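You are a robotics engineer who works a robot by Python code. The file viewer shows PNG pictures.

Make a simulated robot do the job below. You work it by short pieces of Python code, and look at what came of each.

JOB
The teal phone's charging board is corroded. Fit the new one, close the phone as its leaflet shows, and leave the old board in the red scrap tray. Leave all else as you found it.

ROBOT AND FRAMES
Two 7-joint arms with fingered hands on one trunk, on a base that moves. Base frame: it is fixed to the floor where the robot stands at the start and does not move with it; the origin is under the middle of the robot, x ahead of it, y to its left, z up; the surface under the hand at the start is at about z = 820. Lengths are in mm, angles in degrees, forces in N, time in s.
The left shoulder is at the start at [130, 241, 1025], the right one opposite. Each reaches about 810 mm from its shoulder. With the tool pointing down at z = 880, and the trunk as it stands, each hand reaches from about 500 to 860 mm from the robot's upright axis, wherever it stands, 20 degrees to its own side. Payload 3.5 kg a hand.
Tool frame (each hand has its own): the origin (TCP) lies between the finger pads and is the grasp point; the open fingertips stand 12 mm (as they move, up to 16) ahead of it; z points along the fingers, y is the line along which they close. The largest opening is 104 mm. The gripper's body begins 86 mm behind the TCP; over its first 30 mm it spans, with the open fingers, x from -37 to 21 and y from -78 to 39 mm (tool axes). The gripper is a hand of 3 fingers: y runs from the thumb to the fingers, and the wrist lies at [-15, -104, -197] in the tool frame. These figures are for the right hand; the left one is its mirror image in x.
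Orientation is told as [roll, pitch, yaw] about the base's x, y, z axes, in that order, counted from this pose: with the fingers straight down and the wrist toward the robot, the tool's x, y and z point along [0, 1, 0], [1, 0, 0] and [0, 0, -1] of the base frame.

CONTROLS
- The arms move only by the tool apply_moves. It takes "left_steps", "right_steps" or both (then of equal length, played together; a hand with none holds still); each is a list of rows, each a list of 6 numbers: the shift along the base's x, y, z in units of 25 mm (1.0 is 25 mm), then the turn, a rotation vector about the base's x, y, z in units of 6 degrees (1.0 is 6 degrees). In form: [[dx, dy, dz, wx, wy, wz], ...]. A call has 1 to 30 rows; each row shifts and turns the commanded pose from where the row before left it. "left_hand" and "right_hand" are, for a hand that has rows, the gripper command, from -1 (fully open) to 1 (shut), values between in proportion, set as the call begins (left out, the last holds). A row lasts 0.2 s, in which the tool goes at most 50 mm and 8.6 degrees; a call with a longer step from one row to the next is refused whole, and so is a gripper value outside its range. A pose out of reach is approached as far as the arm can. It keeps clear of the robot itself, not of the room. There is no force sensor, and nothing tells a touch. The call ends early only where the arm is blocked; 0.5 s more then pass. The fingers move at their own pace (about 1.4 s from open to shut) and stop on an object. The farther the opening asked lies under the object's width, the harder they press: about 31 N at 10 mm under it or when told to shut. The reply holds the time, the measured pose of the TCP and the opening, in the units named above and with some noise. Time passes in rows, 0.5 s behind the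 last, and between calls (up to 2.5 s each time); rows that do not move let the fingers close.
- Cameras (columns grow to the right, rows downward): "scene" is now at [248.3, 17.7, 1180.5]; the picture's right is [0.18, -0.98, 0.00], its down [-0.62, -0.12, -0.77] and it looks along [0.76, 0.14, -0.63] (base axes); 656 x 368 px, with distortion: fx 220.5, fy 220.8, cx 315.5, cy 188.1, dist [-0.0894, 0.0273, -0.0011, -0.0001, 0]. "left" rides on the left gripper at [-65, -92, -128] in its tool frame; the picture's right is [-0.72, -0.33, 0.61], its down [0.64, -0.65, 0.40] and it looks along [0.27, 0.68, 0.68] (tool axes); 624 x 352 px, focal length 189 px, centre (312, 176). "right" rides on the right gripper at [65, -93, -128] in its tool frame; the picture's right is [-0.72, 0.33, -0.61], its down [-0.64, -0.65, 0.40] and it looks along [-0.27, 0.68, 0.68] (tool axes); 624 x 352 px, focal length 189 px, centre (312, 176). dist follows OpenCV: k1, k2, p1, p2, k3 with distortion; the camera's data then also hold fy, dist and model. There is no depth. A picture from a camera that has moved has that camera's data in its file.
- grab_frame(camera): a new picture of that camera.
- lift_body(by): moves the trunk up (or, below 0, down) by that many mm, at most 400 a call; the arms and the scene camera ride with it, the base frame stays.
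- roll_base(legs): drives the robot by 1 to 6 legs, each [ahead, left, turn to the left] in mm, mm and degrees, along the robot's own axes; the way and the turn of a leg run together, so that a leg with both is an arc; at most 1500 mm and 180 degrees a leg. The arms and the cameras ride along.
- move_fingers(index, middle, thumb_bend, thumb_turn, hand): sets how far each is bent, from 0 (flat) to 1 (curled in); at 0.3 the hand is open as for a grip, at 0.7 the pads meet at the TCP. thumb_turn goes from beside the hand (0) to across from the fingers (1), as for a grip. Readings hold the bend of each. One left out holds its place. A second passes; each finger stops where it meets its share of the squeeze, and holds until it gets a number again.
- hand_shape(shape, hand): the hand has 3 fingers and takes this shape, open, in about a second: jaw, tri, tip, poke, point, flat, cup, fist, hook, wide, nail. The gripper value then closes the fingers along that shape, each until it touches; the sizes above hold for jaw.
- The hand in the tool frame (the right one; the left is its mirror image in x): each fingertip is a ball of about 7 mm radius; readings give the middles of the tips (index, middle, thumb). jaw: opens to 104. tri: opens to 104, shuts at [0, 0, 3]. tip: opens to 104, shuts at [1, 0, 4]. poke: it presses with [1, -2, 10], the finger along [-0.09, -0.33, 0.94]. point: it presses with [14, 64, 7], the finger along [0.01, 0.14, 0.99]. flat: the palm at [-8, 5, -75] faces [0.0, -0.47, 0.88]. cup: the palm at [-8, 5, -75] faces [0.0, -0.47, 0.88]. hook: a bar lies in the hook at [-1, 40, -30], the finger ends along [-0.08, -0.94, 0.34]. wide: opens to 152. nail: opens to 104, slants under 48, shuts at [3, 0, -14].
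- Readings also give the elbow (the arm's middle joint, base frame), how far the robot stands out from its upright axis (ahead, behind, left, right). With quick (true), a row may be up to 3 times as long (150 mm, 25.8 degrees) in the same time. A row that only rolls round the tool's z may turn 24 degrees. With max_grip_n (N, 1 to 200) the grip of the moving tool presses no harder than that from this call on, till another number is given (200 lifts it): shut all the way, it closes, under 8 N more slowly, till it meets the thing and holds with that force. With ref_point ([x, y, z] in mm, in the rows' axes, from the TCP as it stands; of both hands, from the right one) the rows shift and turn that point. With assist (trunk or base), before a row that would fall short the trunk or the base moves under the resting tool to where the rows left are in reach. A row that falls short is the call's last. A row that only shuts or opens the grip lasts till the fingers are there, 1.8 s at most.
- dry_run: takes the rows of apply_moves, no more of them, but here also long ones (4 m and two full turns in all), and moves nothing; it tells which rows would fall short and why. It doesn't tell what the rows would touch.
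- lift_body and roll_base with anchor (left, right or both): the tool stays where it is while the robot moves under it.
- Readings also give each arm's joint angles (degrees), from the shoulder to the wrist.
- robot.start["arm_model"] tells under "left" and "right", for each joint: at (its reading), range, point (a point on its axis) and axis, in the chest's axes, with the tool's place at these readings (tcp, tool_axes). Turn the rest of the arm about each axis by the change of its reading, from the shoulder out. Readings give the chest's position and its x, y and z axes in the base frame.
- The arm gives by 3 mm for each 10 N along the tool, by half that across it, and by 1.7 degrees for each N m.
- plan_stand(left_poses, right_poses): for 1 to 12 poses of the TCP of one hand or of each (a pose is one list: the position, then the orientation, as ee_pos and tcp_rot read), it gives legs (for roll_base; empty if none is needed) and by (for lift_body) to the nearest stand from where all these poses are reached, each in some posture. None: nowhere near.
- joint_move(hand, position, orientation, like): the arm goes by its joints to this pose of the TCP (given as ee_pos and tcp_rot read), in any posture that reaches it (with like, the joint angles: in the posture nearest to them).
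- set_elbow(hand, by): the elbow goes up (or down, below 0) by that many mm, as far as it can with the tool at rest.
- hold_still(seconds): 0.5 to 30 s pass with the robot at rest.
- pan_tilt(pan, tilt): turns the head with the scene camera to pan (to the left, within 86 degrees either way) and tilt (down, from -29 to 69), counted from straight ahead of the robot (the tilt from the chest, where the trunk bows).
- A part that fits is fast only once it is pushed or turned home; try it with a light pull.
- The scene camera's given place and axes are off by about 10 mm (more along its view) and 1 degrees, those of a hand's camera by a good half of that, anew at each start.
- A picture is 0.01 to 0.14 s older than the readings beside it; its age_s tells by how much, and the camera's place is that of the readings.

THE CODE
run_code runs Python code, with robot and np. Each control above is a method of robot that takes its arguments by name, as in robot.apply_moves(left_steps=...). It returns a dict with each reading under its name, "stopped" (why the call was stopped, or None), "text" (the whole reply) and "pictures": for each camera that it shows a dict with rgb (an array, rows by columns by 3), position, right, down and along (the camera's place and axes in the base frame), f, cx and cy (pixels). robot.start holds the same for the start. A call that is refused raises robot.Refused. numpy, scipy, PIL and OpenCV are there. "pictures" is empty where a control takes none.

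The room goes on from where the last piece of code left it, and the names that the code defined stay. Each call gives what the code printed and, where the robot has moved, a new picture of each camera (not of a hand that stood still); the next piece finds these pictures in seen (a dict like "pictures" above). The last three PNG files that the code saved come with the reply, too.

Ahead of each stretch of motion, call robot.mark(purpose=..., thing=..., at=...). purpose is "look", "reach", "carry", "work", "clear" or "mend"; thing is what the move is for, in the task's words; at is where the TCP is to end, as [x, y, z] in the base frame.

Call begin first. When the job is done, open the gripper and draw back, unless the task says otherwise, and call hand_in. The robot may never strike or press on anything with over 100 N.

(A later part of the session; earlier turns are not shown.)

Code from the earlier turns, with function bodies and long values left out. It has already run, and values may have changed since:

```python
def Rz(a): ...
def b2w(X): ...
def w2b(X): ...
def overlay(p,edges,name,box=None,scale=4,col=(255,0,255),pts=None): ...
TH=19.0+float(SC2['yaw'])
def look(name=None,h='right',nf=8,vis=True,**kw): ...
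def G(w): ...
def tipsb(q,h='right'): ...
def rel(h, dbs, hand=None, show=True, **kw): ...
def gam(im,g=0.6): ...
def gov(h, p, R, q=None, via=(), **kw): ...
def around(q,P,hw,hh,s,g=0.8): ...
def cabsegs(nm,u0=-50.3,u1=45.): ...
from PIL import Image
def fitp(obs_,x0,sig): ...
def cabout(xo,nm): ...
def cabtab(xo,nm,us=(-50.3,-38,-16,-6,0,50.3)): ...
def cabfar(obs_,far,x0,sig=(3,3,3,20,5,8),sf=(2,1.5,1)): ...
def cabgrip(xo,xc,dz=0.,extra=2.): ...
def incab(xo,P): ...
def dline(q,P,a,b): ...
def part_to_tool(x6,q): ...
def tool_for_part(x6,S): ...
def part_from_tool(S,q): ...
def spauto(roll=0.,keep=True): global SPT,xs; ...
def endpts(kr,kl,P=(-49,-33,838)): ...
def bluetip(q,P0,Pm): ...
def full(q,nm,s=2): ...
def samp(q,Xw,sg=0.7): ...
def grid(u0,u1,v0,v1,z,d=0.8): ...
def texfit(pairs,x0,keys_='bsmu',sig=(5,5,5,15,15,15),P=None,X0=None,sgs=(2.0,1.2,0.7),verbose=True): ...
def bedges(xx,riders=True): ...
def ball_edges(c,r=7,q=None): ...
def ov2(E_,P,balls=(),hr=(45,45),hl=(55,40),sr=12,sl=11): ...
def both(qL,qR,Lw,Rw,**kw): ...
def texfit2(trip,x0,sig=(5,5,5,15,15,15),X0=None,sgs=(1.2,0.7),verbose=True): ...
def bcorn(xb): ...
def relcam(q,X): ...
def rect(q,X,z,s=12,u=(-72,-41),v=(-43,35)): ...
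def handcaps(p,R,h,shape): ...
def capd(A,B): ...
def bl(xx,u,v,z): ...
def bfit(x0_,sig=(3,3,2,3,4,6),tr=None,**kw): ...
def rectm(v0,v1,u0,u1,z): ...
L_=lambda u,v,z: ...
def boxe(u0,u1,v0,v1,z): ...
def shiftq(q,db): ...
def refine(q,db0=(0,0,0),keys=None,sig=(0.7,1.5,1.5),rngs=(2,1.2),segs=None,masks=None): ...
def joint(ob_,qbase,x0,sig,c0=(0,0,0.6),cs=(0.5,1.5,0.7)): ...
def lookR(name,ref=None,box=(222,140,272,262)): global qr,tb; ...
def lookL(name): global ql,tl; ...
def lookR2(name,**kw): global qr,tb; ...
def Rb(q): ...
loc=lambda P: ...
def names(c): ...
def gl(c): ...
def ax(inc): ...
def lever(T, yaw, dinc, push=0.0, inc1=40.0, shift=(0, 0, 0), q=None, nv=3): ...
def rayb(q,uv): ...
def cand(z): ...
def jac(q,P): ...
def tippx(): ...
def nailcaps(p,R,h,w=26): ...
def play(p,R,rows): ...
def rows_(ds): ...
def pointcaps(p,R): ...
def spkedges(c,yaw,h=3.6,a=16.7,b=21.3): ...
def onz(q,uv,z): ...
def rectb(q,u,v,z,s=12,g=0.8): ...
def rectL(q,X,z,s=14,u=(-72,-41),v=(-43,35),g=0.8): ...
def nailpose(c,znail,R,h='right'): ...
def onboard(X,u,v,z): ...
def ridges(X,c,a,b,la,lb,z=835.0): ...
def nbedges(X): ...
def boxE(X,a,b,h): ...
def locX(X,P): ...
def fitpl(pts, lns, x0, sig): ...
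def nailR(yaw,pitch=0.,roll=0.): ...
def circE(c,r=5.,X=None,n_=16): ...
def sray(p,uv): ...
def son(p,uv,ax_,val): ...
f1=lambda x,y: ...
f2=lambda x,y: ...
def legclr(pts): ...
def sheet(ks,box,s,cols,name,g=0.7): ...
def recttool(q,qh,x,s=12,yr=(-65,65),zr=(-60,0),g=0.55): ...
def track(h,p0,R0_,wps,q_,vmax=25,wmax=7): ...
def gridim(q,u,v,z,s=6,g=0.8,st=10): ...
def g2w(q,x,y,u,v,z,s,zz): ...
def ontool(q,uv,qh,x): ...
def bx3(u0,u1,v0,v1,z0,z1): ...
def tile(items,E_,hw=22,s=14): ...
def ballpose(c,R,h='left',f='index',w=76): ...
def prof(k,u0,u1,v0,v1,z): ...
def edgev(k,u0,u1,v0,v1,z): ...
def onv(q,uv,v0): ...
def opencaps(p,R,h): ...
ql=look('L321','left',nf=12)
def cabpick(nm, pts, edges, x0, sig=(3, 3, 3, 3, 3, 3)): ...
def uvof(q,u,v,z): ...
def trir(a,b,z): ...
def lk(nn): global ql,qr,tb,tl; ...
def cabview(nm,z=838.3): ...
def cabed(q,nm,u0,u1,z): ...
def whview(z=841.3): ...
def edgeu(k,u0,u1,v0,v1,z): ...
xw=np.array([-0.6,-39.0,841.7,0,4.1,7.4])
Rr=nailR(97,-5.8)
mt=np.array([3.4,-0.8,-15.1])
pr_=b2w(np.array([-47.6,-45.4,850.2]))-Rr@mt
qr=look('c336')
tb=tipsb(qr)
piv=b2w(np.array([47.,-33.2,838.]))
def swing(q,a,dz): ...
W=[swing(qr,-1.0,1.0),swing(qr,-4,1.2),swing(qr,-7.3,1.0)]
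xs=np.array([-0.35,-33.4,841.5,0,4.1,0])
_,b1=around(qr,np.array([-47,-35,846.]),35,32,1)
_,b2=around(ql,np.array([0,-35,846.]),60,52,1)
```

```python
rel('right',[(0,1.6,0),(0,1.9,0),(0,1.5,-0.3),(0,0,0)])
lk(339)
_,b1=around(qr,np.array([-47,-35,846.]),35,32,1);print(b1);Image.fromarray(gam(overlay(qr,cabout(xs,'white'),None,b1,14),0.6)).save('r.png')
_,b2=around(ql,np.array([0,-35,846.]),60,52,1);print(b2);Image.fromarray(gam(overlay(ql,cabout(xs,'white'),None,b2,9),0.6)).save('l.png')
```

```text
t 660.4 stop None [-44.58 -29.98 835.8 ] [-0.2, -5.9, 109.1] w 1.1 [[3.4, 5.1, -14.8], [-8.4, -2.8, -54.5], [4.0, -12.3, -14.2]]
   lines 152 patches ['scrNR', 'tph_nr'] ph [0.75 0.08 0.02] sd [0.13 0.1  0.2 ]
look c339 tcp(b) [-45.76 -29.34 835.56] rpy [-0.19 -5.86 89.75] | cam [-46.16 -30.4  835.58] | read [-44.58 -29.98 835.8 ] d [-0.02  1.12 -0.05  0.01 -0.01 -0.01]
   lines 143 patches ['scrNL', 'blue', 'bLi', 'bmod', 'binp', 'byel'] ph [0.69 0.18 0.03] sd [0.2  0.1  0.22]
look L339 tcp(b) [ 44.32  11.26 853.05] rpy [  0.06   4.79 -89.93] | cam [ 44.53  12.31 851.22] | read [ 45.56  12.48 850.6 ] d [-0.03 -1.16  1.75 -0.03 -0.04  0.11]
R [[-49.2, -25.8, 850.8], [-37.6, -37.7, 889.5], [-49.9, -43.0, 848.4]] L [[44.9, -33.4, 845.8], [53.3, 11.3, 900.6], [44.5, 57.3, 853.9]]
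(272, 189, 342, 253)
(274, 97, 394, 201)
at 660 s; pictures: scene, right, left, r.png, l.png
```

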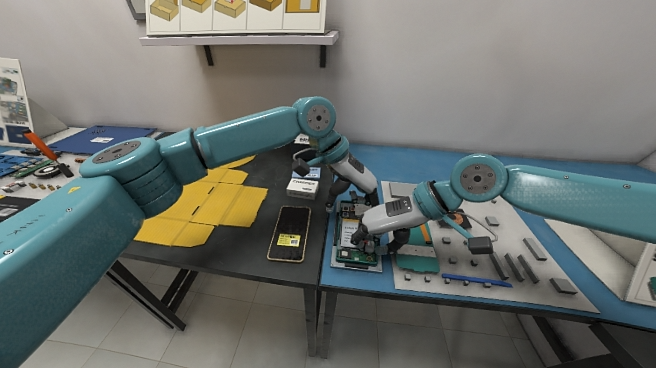

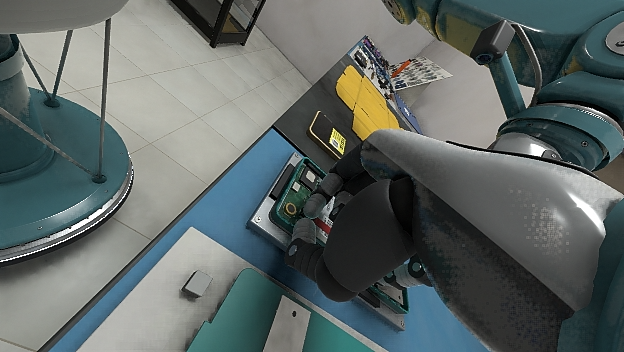

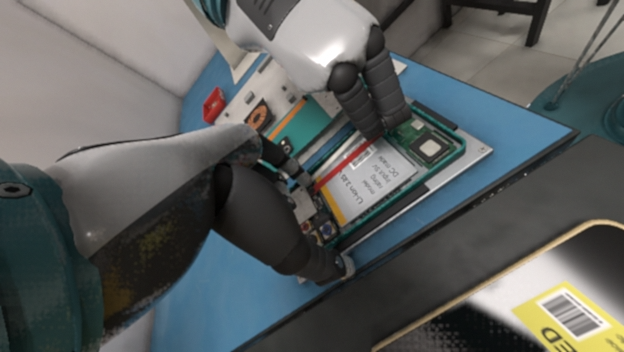

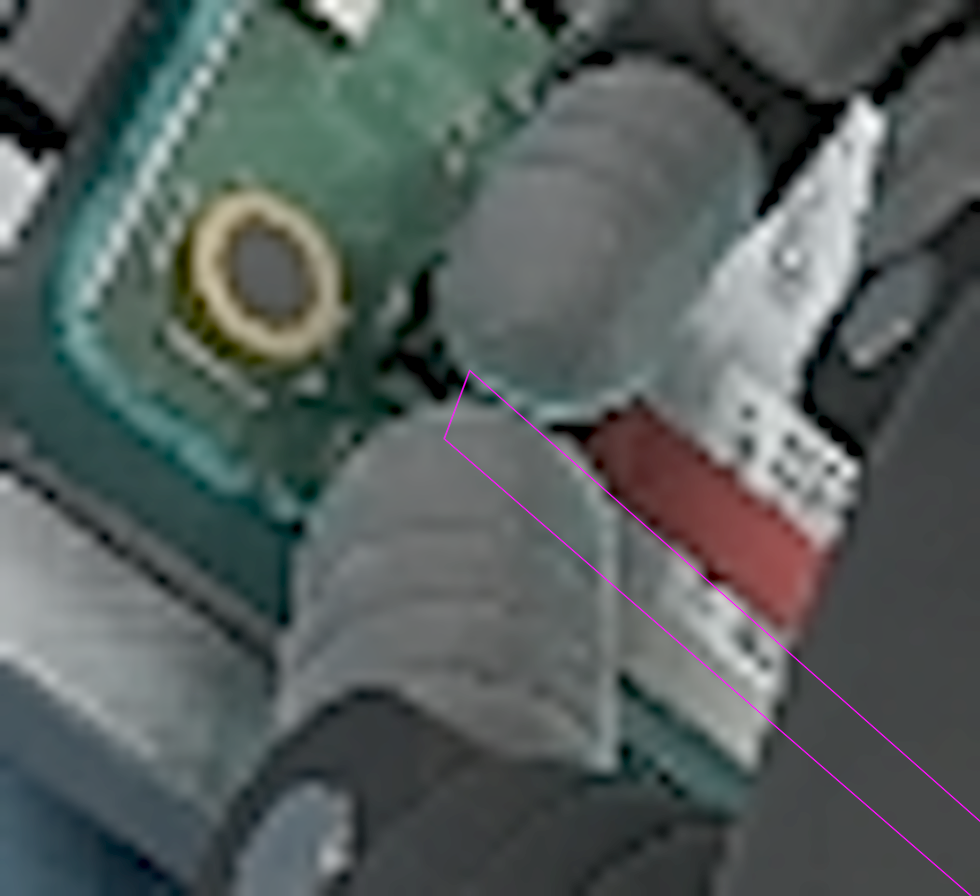

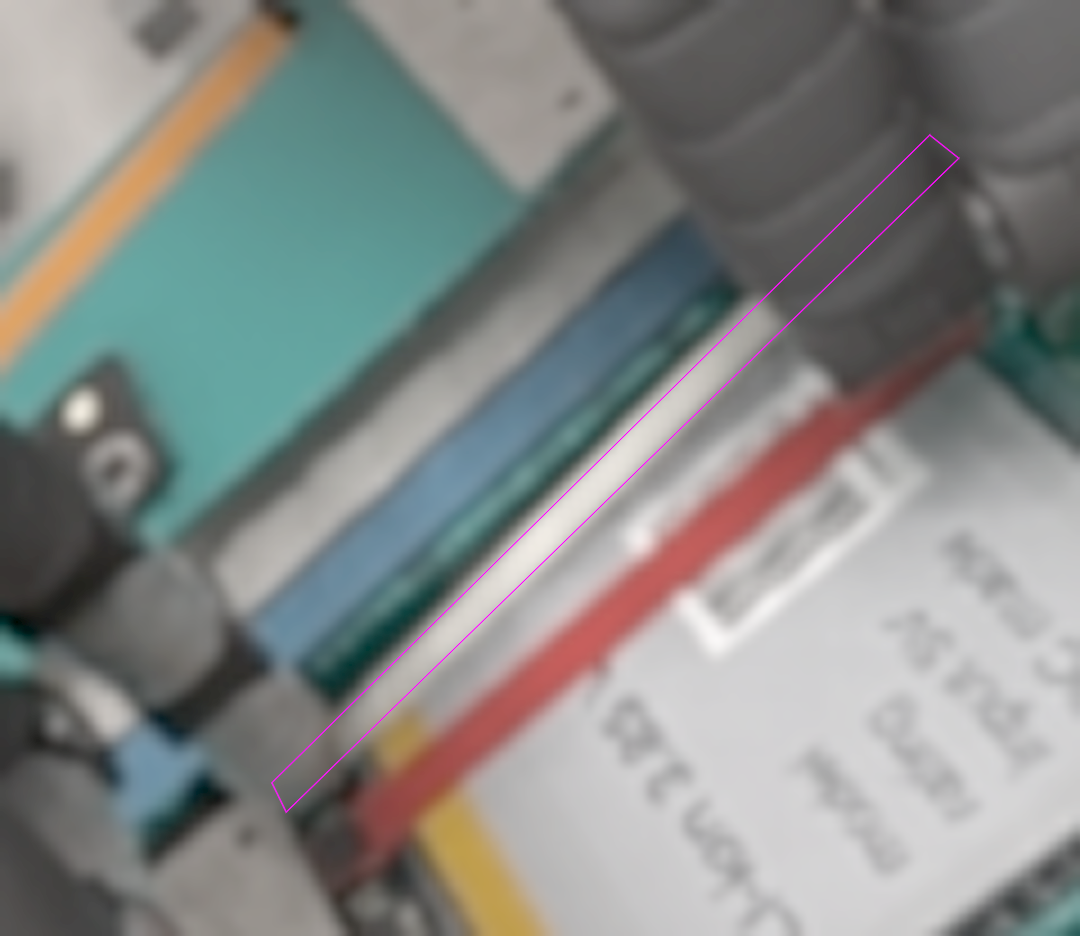

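```python
rel('right',[(0,1.0,0.4),(0,0.9,0.2),(0,0,0)])
lk(340)
_,b1=around(qr,np.array([-47,-35,846.]),35,32,1);print(b1);Image.fromarray(gam(overlay(qr,cabout(xs,'white'),None,b1,14),0.6)).save('r.png')
_,b2=around(ql,np.array([0,-35,846.]),60,52,1);print(b2);Image.fromarray(gam(overlay(ql,cabout(xs,'white'),None,b2,9),0.6)).save('l.png')
Image.fromarray(np.hstack([gridim(ql,(-40,50),(-50,-15),842,s=10,g=0.7,st=5),gridim(qr,(-40,50),(-50,-15),842,s=10,g=0.7,st=5)])).save('a.png')
```

```text
t 661.0 stop None [-44.03 -29.32 835.3 ] [0.0, -5.8, 109.0] w 1.2 [[3.4, 5.1, -14.8], [-8.4, -2.8, -54.5], [3.0, -13.0, -13.3]]
   lines 151 patches ['scrNR', 'tph_nr'] ph [0.75 0.08 0.02] sd [0.14 0.11 0.21]
look c340 tcp(b) [-45.75 -27.61 836.2 ] rpy [-0.19 -5.77 89.76] | cam [-45.49 -28.39 835.11] | read [-44.03 -29.32 835.3 ] d [-0.53  0.63  1.06  0.02  0.01 -0.03]
   lines 142 patches ['scrNL', 'blue', 'bLi', 'bmod', 'binp', 'byel'] ph [ 0.71  0.19 -0.  ] sd [0.2  0.1  0.23]
look L340 tcp(b) [ 44.    11.92 853.09] rpy [  0.07   4.8  -89.93] | cam [ 44.18  12.93 851.41] | read [ 45.25  13.11 850.7 ] d [-0.06 -1.16  1.59 -0.01 -0.05  0.11]
R [[-49.2, -24.0, 851.4], [-37.6, -35.9, 890.2], [-48.9, -41.9, 848.1]] L [[44.3, -33.1, 845.6], [52.9, 11.9, 900.7], [44.1, 57.9, 853.9]]
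(271, 191, 341, 255)
(274, 97, 394, 201)
at 661 s; pictures: scene, left, r.png, l.png, a.png
```

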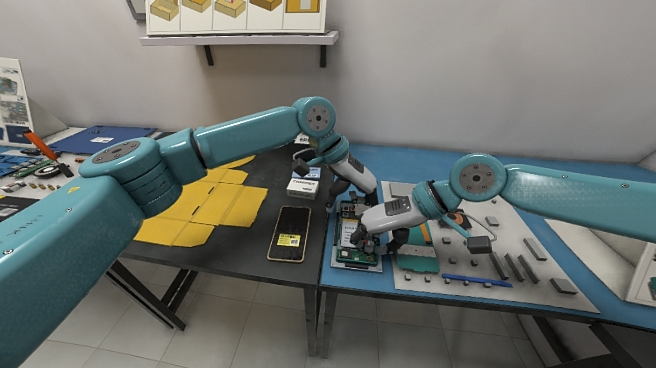

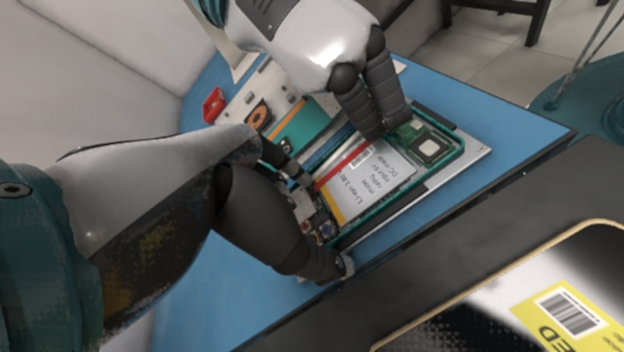

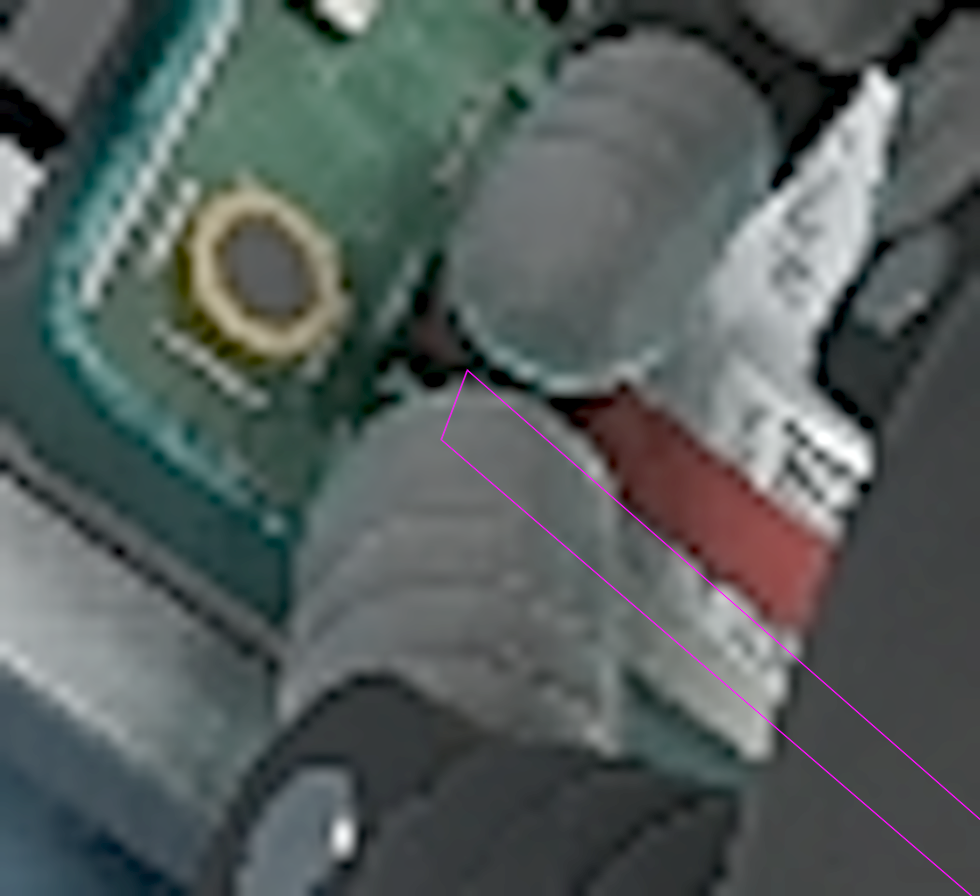

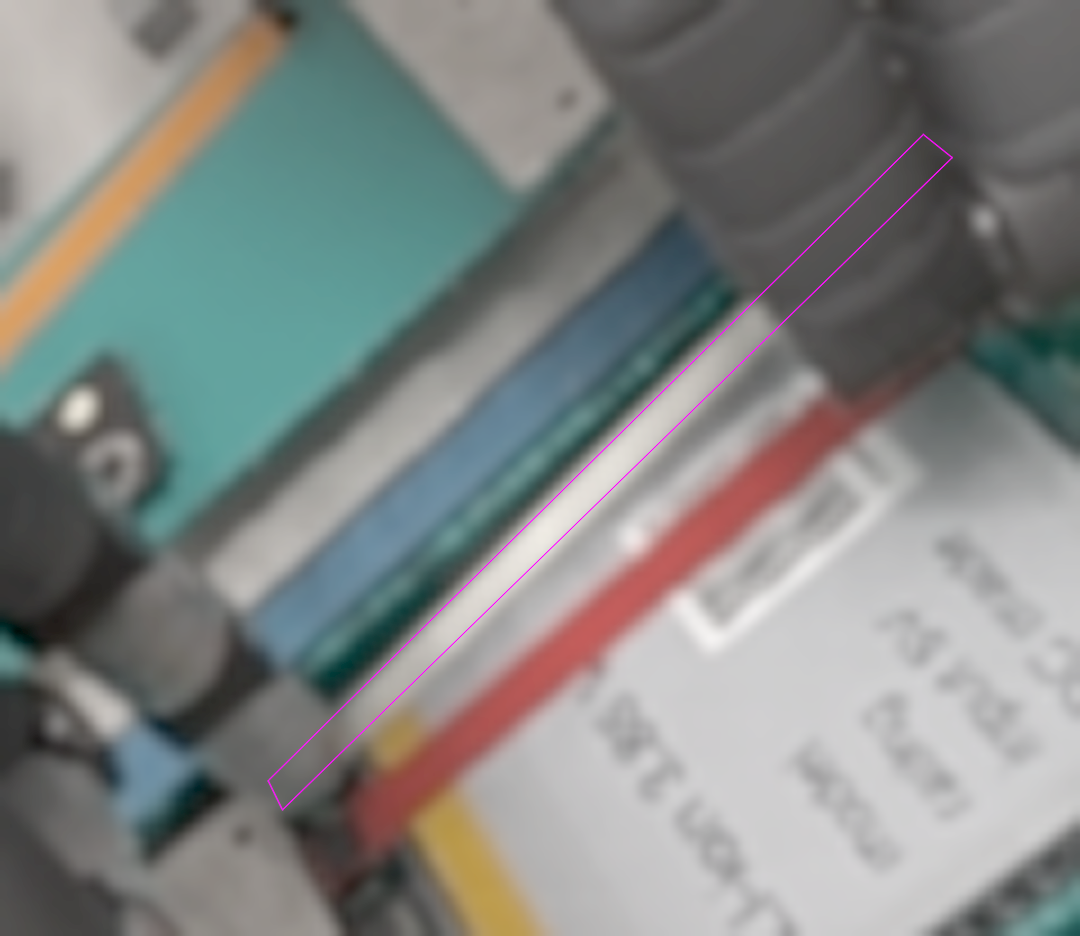

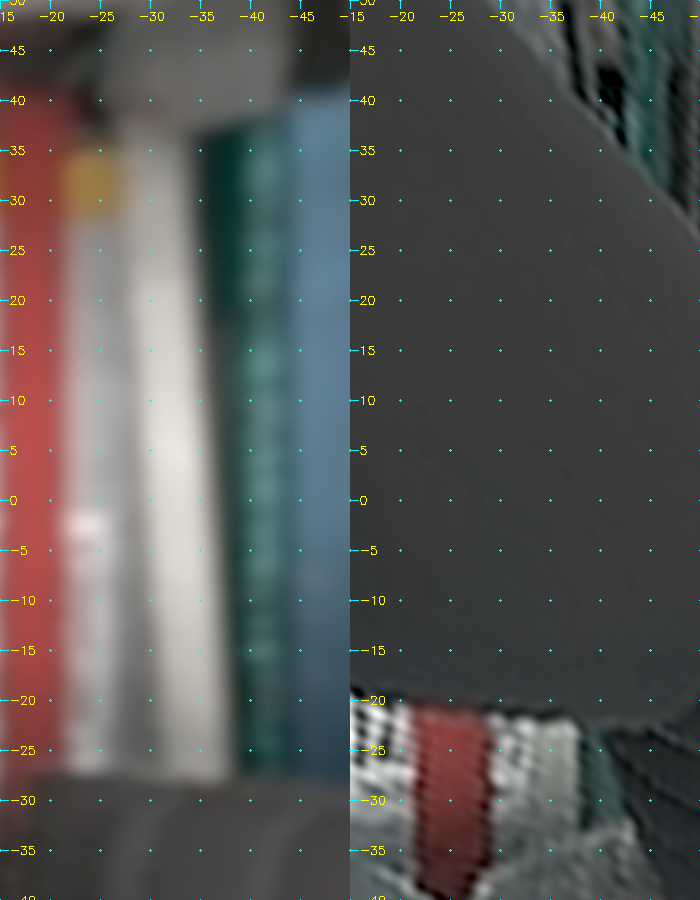

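```python
rel('right',[(0,-0.2,0.7),(0,-0.2,0.7),(0,0,0)])
lk(341)
_,b1=around(qr,np.array([-47,-35,846.]),35,32,1);print(b1);Image.fromarray(gam(overlay(qr,cabout(xs,'white'),None,b1,14),0.6)).save('r.png')
Image.fromarray(np.hstack([gridim(ql,(-40,50),(-50,-15),842,s=10,g=0.7,st=5),gridim(qr,(-40,50),(-50,-15),842,s=10,g=0.7,st=5)])).save('a.png')
```

```text
t 661.7 stop None [-45.11 -30.   836.1 ] [0.0, -5.9, 109.1] w 1.1 [[3.4, 5.1, -14.8], [-8.4, -2.8, -54.5], [3.0, -13.0, -13.3]]
   lines 150 patches ['scrNR', 'tph_nr'] ph [0.75 0.08 0.02] sd [0.14 0.1  0.2 ]
look c341 tcp(b) [-45.97 -28.11 836.7 ] rpy [-0.31 -5.82 89.74] | cam [-44.34 -29.46 836.16] | read [-45.11 -30.   836.1 ] d [-1.95  0.72  0.53  0.01  0.01  0.01]
   lines 142 patches ['scrNL', 'blue', 'bLi', 'bmod', 'binp', 'byel'] ph [0.69 0.14 0.04] sd [0.2  0.1  0.23]
look L341 tcp(b) [ 44.15  11.87 853.27] rpy [  0.04   4.75 -89.94] | cam [ 44.31  12.9  851.57] | read [ 45.35  13.08 850.9 ] d [ 0.02 -1.12  1.63 -0.02 -0.03  0.1 ]
R [[-49.4, -24.5, 851.9], [-37.9, -36.5, 890.7], [-49.1, -42.4, 848.6]] L [[44.4, -33.2, 845.8], [53.1, 11.9, 900.8], [44.3, 57.9, 854.1]]
(271, 191, 341, 255)
at 662 s; pictures: scene, r.png, a.png
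```

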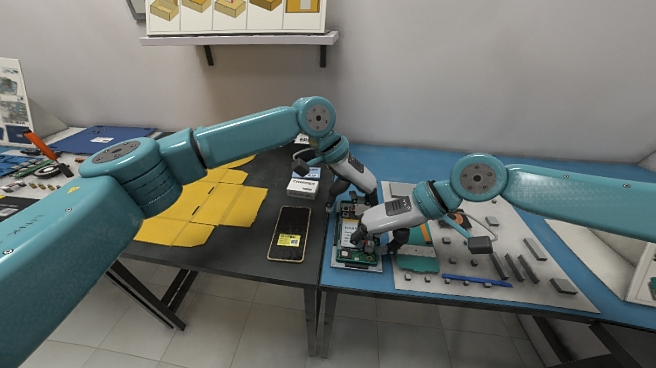

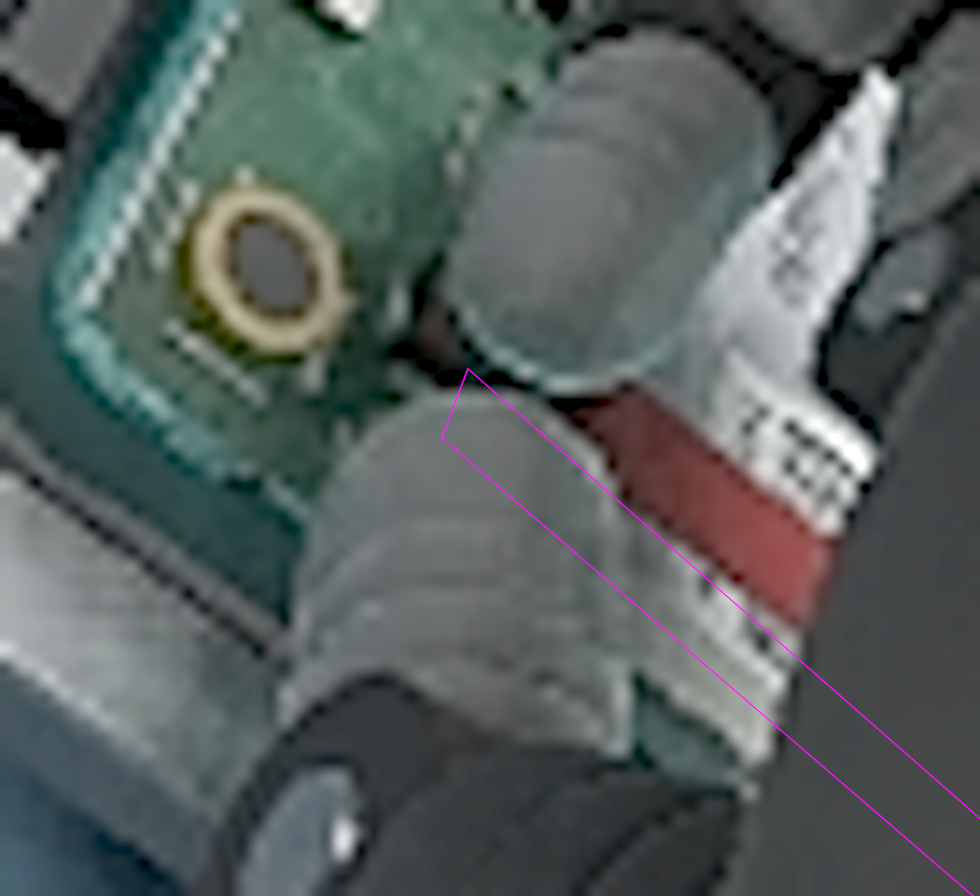

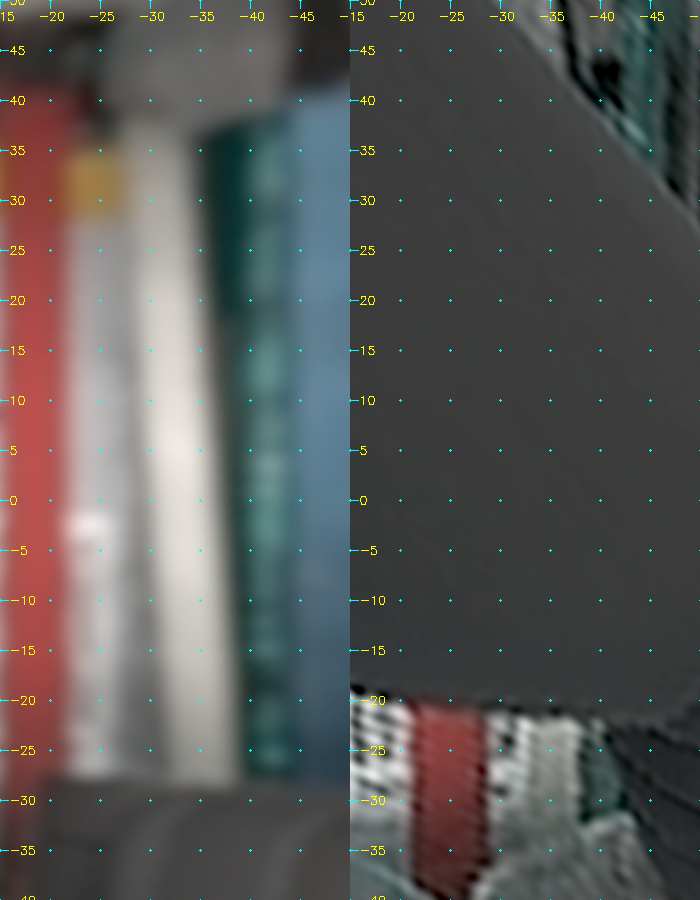

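```python
robot.mark(purpose='clear',thing='white cable',at=[float(x) for x in b2w(w2b(qr['tcp'])+[0,-12,18])])
rel('right',[(0,0,0),(0,-0.7,0.7),(0,-1.5,1.5),(0,-2,4),(0,-4,6),(0,-5,6)],hand=G(14))
lk(342)
xs=np.array([-0.0,-32.9,837.6,0,0,0])
_,b1=around(qr,np.array([-47,-33,840.]),40,35,1);print(b1);Image.fromarray(gam(overlay(qr,cabout(xs,'white'),None,b1,12),0.6)).save('r.png')
_,b2=around(ql,np.array([0,-33,840.]),62,52,1);print(b2);Image.fromarray(gam(overlay(ql,cabout(xs,'white'),None,b2,9),0.6)).save('l.png')
Image.fromarray(np.hstack([gridim(ql,(-60,50),(-50,-15),839,s=10,g=0.7,st=5),gridim(qr,(-60,50),(-50,-15),839,s=10,g=0.7,st=5)])).save('a.png')
```

```text
t 663.8 stop None [-44.37 -40.01 855.8 ] [-0.2, -5.8, 109.2] w 14.4 [[2.6, 13.9, -14.3], [-8.6, -4.5, -48.5], [2.3, -13.9, -14.7]]
   lines 149 patches ['scrNL', 'scrNR', 'tph_nr'] ph [0.75 0.08 0.02] sd [0.16 0.12 0.2 ]
look c342 tcp(b) [-45.33 -38.77 856.33] rpy [-0.33 -5.87 89.86] | cam [-45.13 -39.69 858.57] | read [-44.37 -40.01 855.8 ] d [-0.56  0.8  -2.25  0.01  0.02 -0.06]
   lines 148 patches ['scrNL', 'blue', 'bLi', 'bmod', 'binp', 'byel'] ph [0.7  0.13 0.02] sd [0.2  0.1  0.23]
look L342 tcp(b) [ 43.96  12.13 853.82] rpy [  0.2    4.58 -89.87] | cam [ 44.59  13.45 852.29] | read [ 43.84  13.92 852.3 ] d [-0.27 -1.47  1.46 -0.02 -0.03  0.04]
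R [[-48.0, -26.4, 872.0], [-37.0, -48.2, 904.2], [-47.8, -54.1, 869.5]] L [[44.3, -32.9, 846.5], [52.8, 12.3, 901.4], [44.1, 58.1, 854.5]]
(252, 185, 332, 255)
(276, 101, 400, 205)
at 664 s; pictures: scene, right, r.png, l.png, a.png
```

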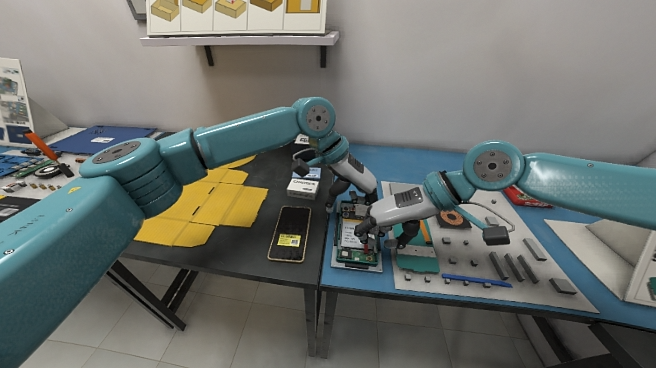

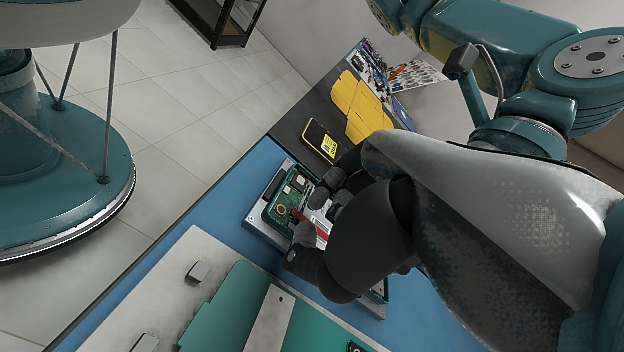

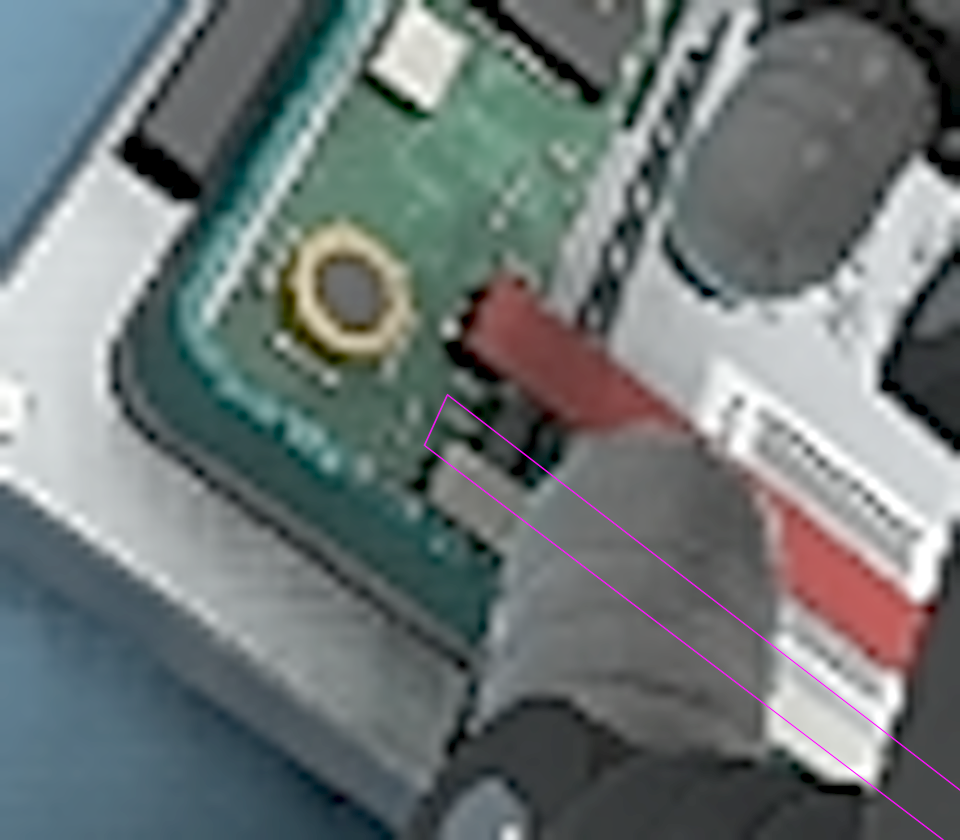

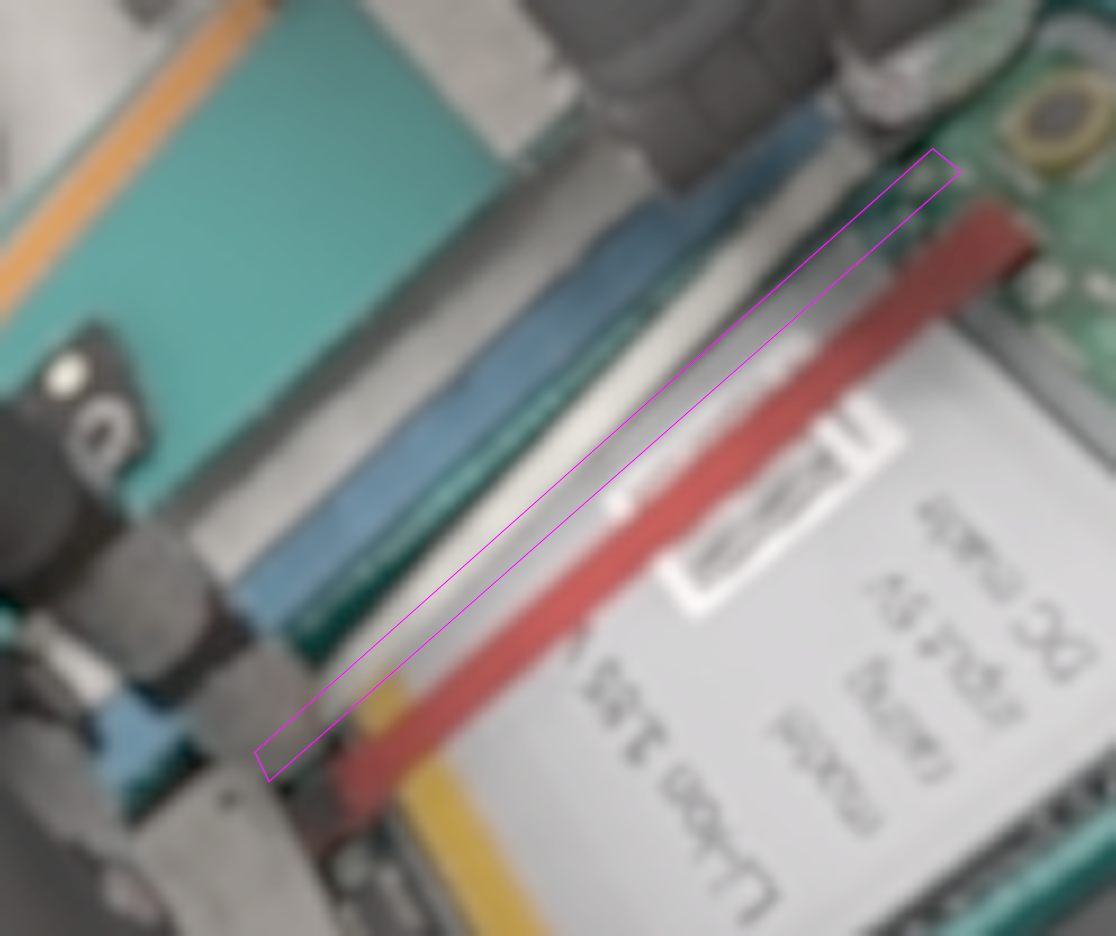

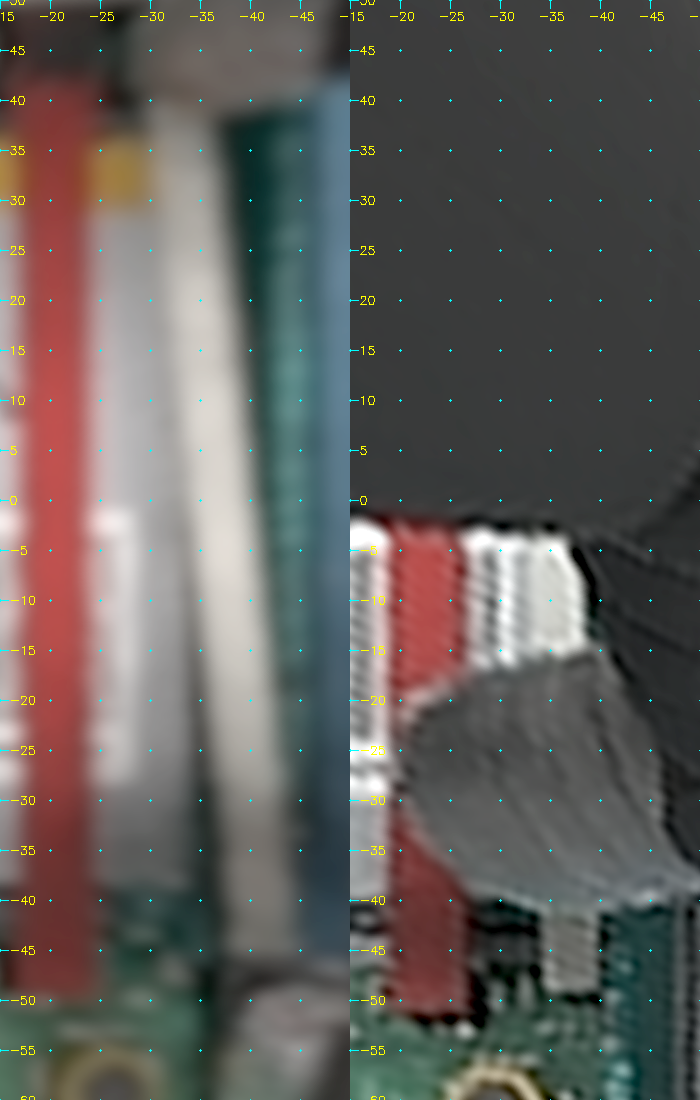

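```python
piv=b2w(np.array([43.5,-32.9,839.]))
W=[swing(ql,-2.5,-0.3),swing(ql,-5,-0.6)]
gov('left',W[-1][0],W[-1][1],ql,via=W[:-1],vmax=3,wmax=1.3,mark=('work','white cable'))
lk(343)
def whv2(z=839):
    _,b1=around(qr,np.array([-47,-33,840.]),40,35,1);Image.fromarray(gam(overlay(qr,cabout(xs,'white'),None,b1,12),0.6)).save('r.png')
    _,b2=around(ql,np.array([0,-33,840.]),62,52,1);Image.fromarray(gam(overlay(ql,cabout(xs,'white'),None,b2,9),0.6)).save('l.png')
    Image.fromarray(np.hstack([gridim(ql,(-60,50),(-50,-15),z,s=10,g=0.7,st=5),gridim(qr,(-60,50),(-50,-15),z,s=10,g=0.7,st=5)])).save('a.png')
whv2()
```

```text
t 665.3 [ 48.42  11.26 849.9 ] [0.1, 4.6, -75.5] w 76.1 [[0.0, 44.3, 3.9], [9.0, -4.0, -47.4], [0.2, -45.9, 3.0]] [0.41, 0.93, 0.4, 0.99]
   lines 148 patches ['scrNL', 'scrNR', 'tph_nr'] ph [0.75 0.08 0.02] sd [0.16 0.13 0.2 ]
look c343 tcp(b) [-45.23 -38.31 856.63] rpy [-0.31 -5.86 89.88] | cam [-45.06 -39.3  858.74] | read [-44.33 -39.6  856.  ] d [-0.56  0.89 -2.11  0.01  0.01 -0.06]
   lines 139 patches ['scrNL', 'blue', 'bLi', 'bmod', 'binp', 'byel'] ph [0.7  0.12 0.  ] sd [0.21 0.1  0.23]
look L343 tcp(b) [ 47.67  10.63 852.1 ] rpy [  0.14   4.64 -94.78] | cam [ 47.78  12.26 851.34] | read [ 48.42  11.26 849.9 ] d [ 0.26 -1.66  0.69 -0.   -0.05  0.06]
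R [[-47.9, -25.9, 872.3], [-36.9, -47.8, 904.5], [-47.6, -53.6, 869.8]] L [[44.0, -33.1, 844.6], [56.5, 10.0, 899.7], [51.7, 56.4, 852.8]]
at 665 s; pictures: scene, left, r.png, l.png, a.png
```

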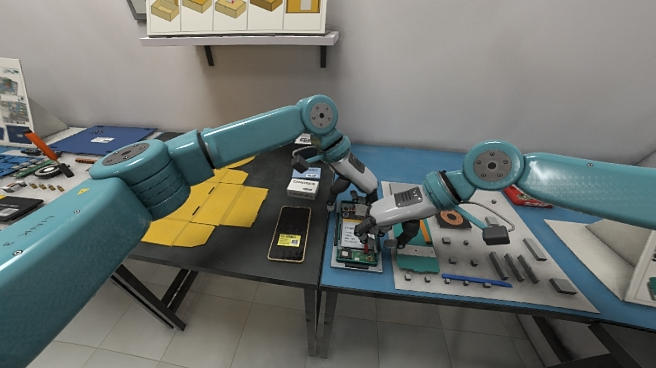

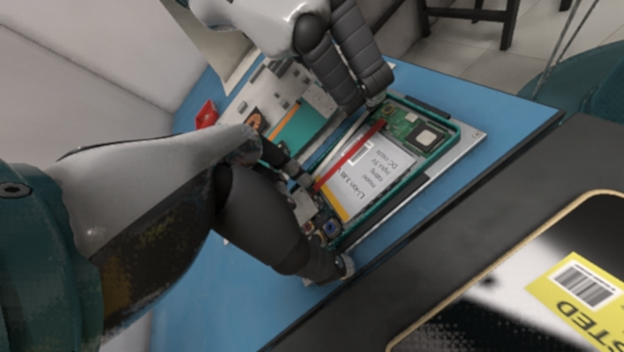

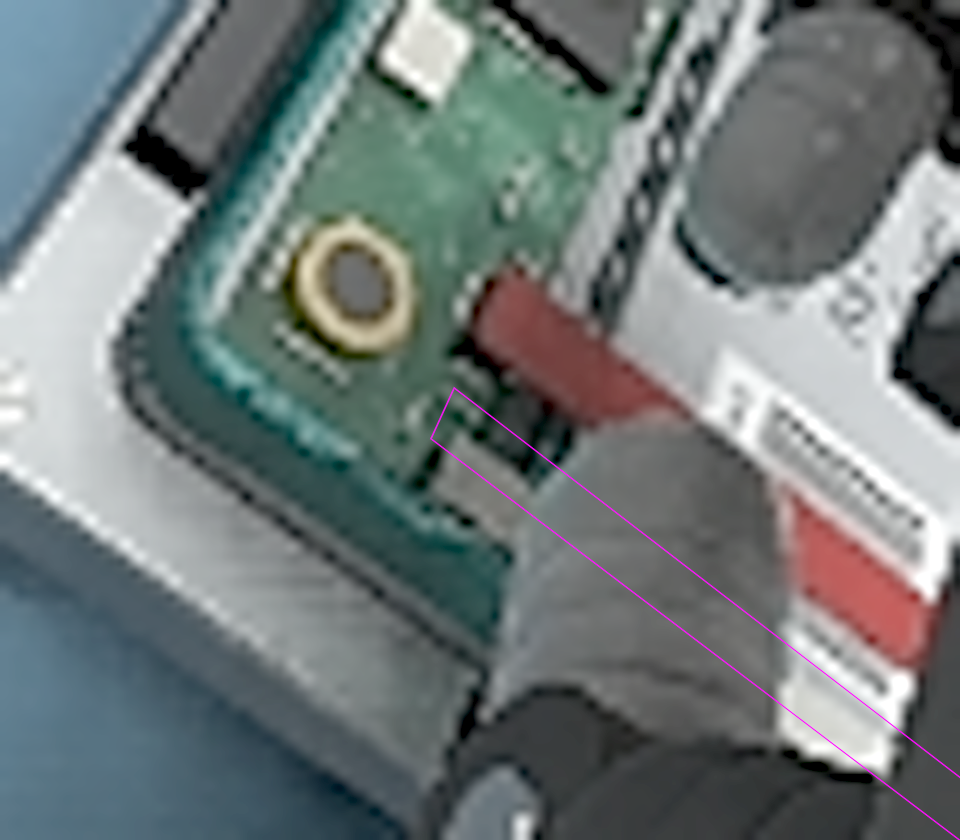

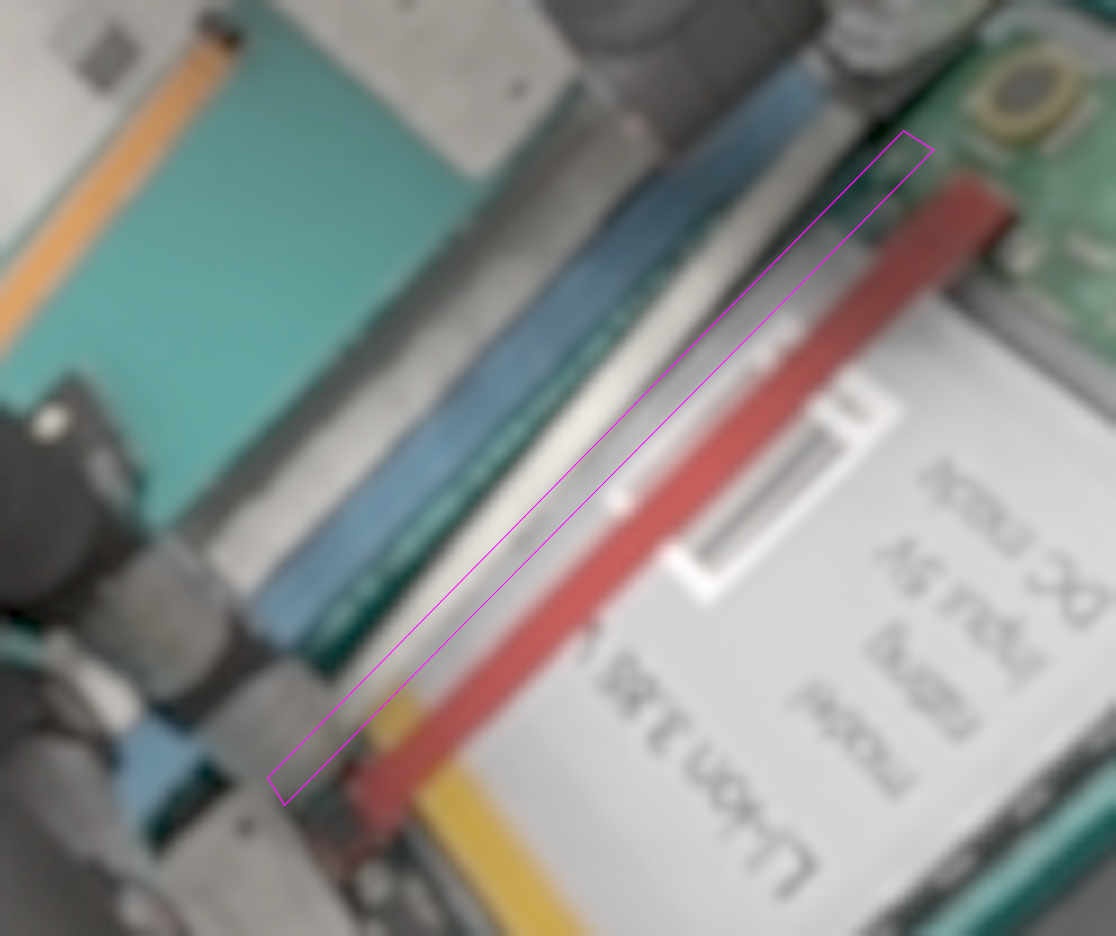

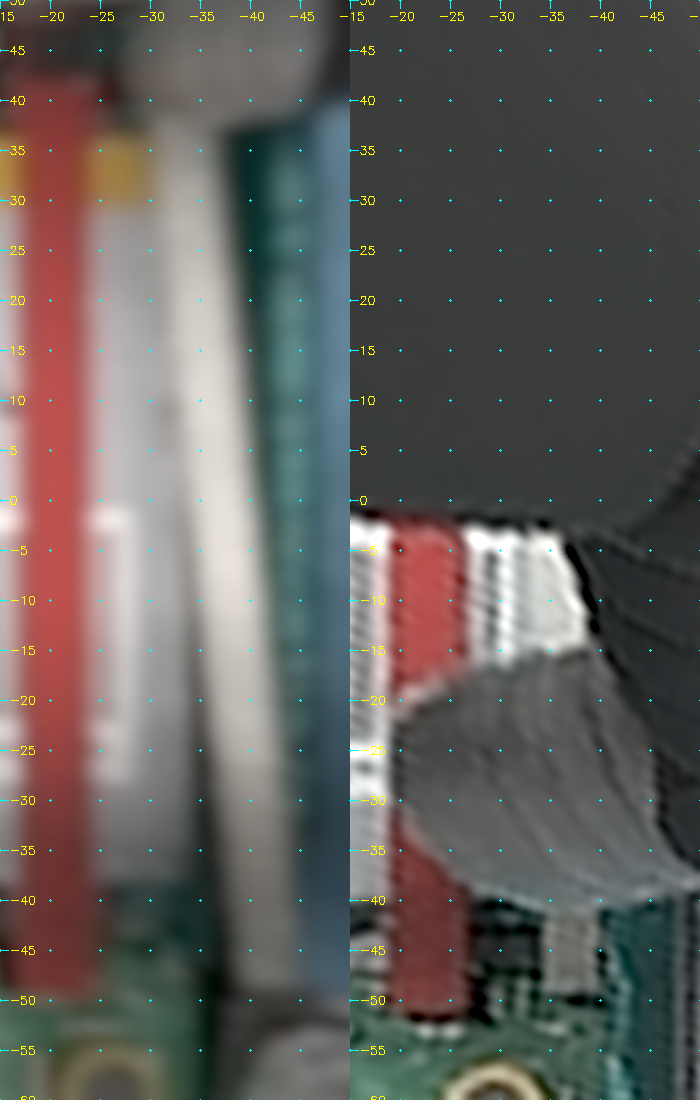

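```python
Rr=nailR(90,5);pr_=ballpose((-47.3,-37.6,854),Rr,'right');print(w2b(pr_))
gov('right',pr_,Rr,qr,via=[(qr['tcp']+Rz(TH)@np.array([-1,-15,17.]),nailR(90,-1)),(pr_+[0,0,8],Rr)],vmax=14,wmax=5,hand=G(76),mark=('reach','white cable'))
lk(344)
_,b1=around(qr,np.array([-47,-35,845.]),32,30,1);print(b1);Image.fromarray(gam(overlay(qr,cabout(xs,'white')+ball_edges(tb[0],7,qr),None,b1,15),0.6)).save('r.png')
_,b2=around(ql,np.array([-40,-35,845.]),40,35,1);print(b2);Image.fromarray(gam(overlay(ql,cabout(xs,'white')+ball_edges(tb[0],7,ql),None,b2,12),0.6)).save('l.png')
```

```text
[-47.6  -81.08 861.82]
t 666.9 [-45.63 -81.83 859.5 ] [0.2, 5.1, 109.1] w 74.9 [[-0.2, 45.4, 3.9], [-8.6, -4.5, -48.5], [0.1, -44.7, 3.1]] [0.4, 0.93, 0.41, 0.99]
   lines 160 patches ['lab', 'lab2', 'scrNL', 'scrNR', 'tph_nr'] ph [0.75 0.08 0.02] sd [0.15 0.16 0.23]
look c344 tcp(b) [-47.21 -80.22 860.95] rpy [ 0.31  5.07 89.87] | cam [-46.42 -80.85 860.93] | read [-45.63 -81.83 859.5 ] d [-1.05  0.39  0.04 -0.01 -0.01 -0.04]
   lines 162 patches ['scrNL', 'blue', 'bLi', 'bmod', 'binp', 'byel'] ph [0.76 0.03 0.02] sd [0.2  0.09 0.22]
look L344 tcp(b) [ 47.76  10.71 851.81] rpy [  0.17   4.74 -94.75] | cam [ 47.85  12.24 851.09] | read [ 48.55  11.33 849.5 ] d [ 0.28 -1.64  0.71  0.02 -0.03  0.08]
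R [[-46.9, -35.3, 853.1], [-38.3, -80.4, 909.6], [-47.4, -125.0, 861.8]] L [[43.2, -33.7, 844.4], [56.6, 10.1, 899.4], [51.8, 56.5, 852.6]]
(280, 157, 344, 217)
(323, 81, 403, 151)
at 667 s; pictures: scene, right, r.png, l.png
```

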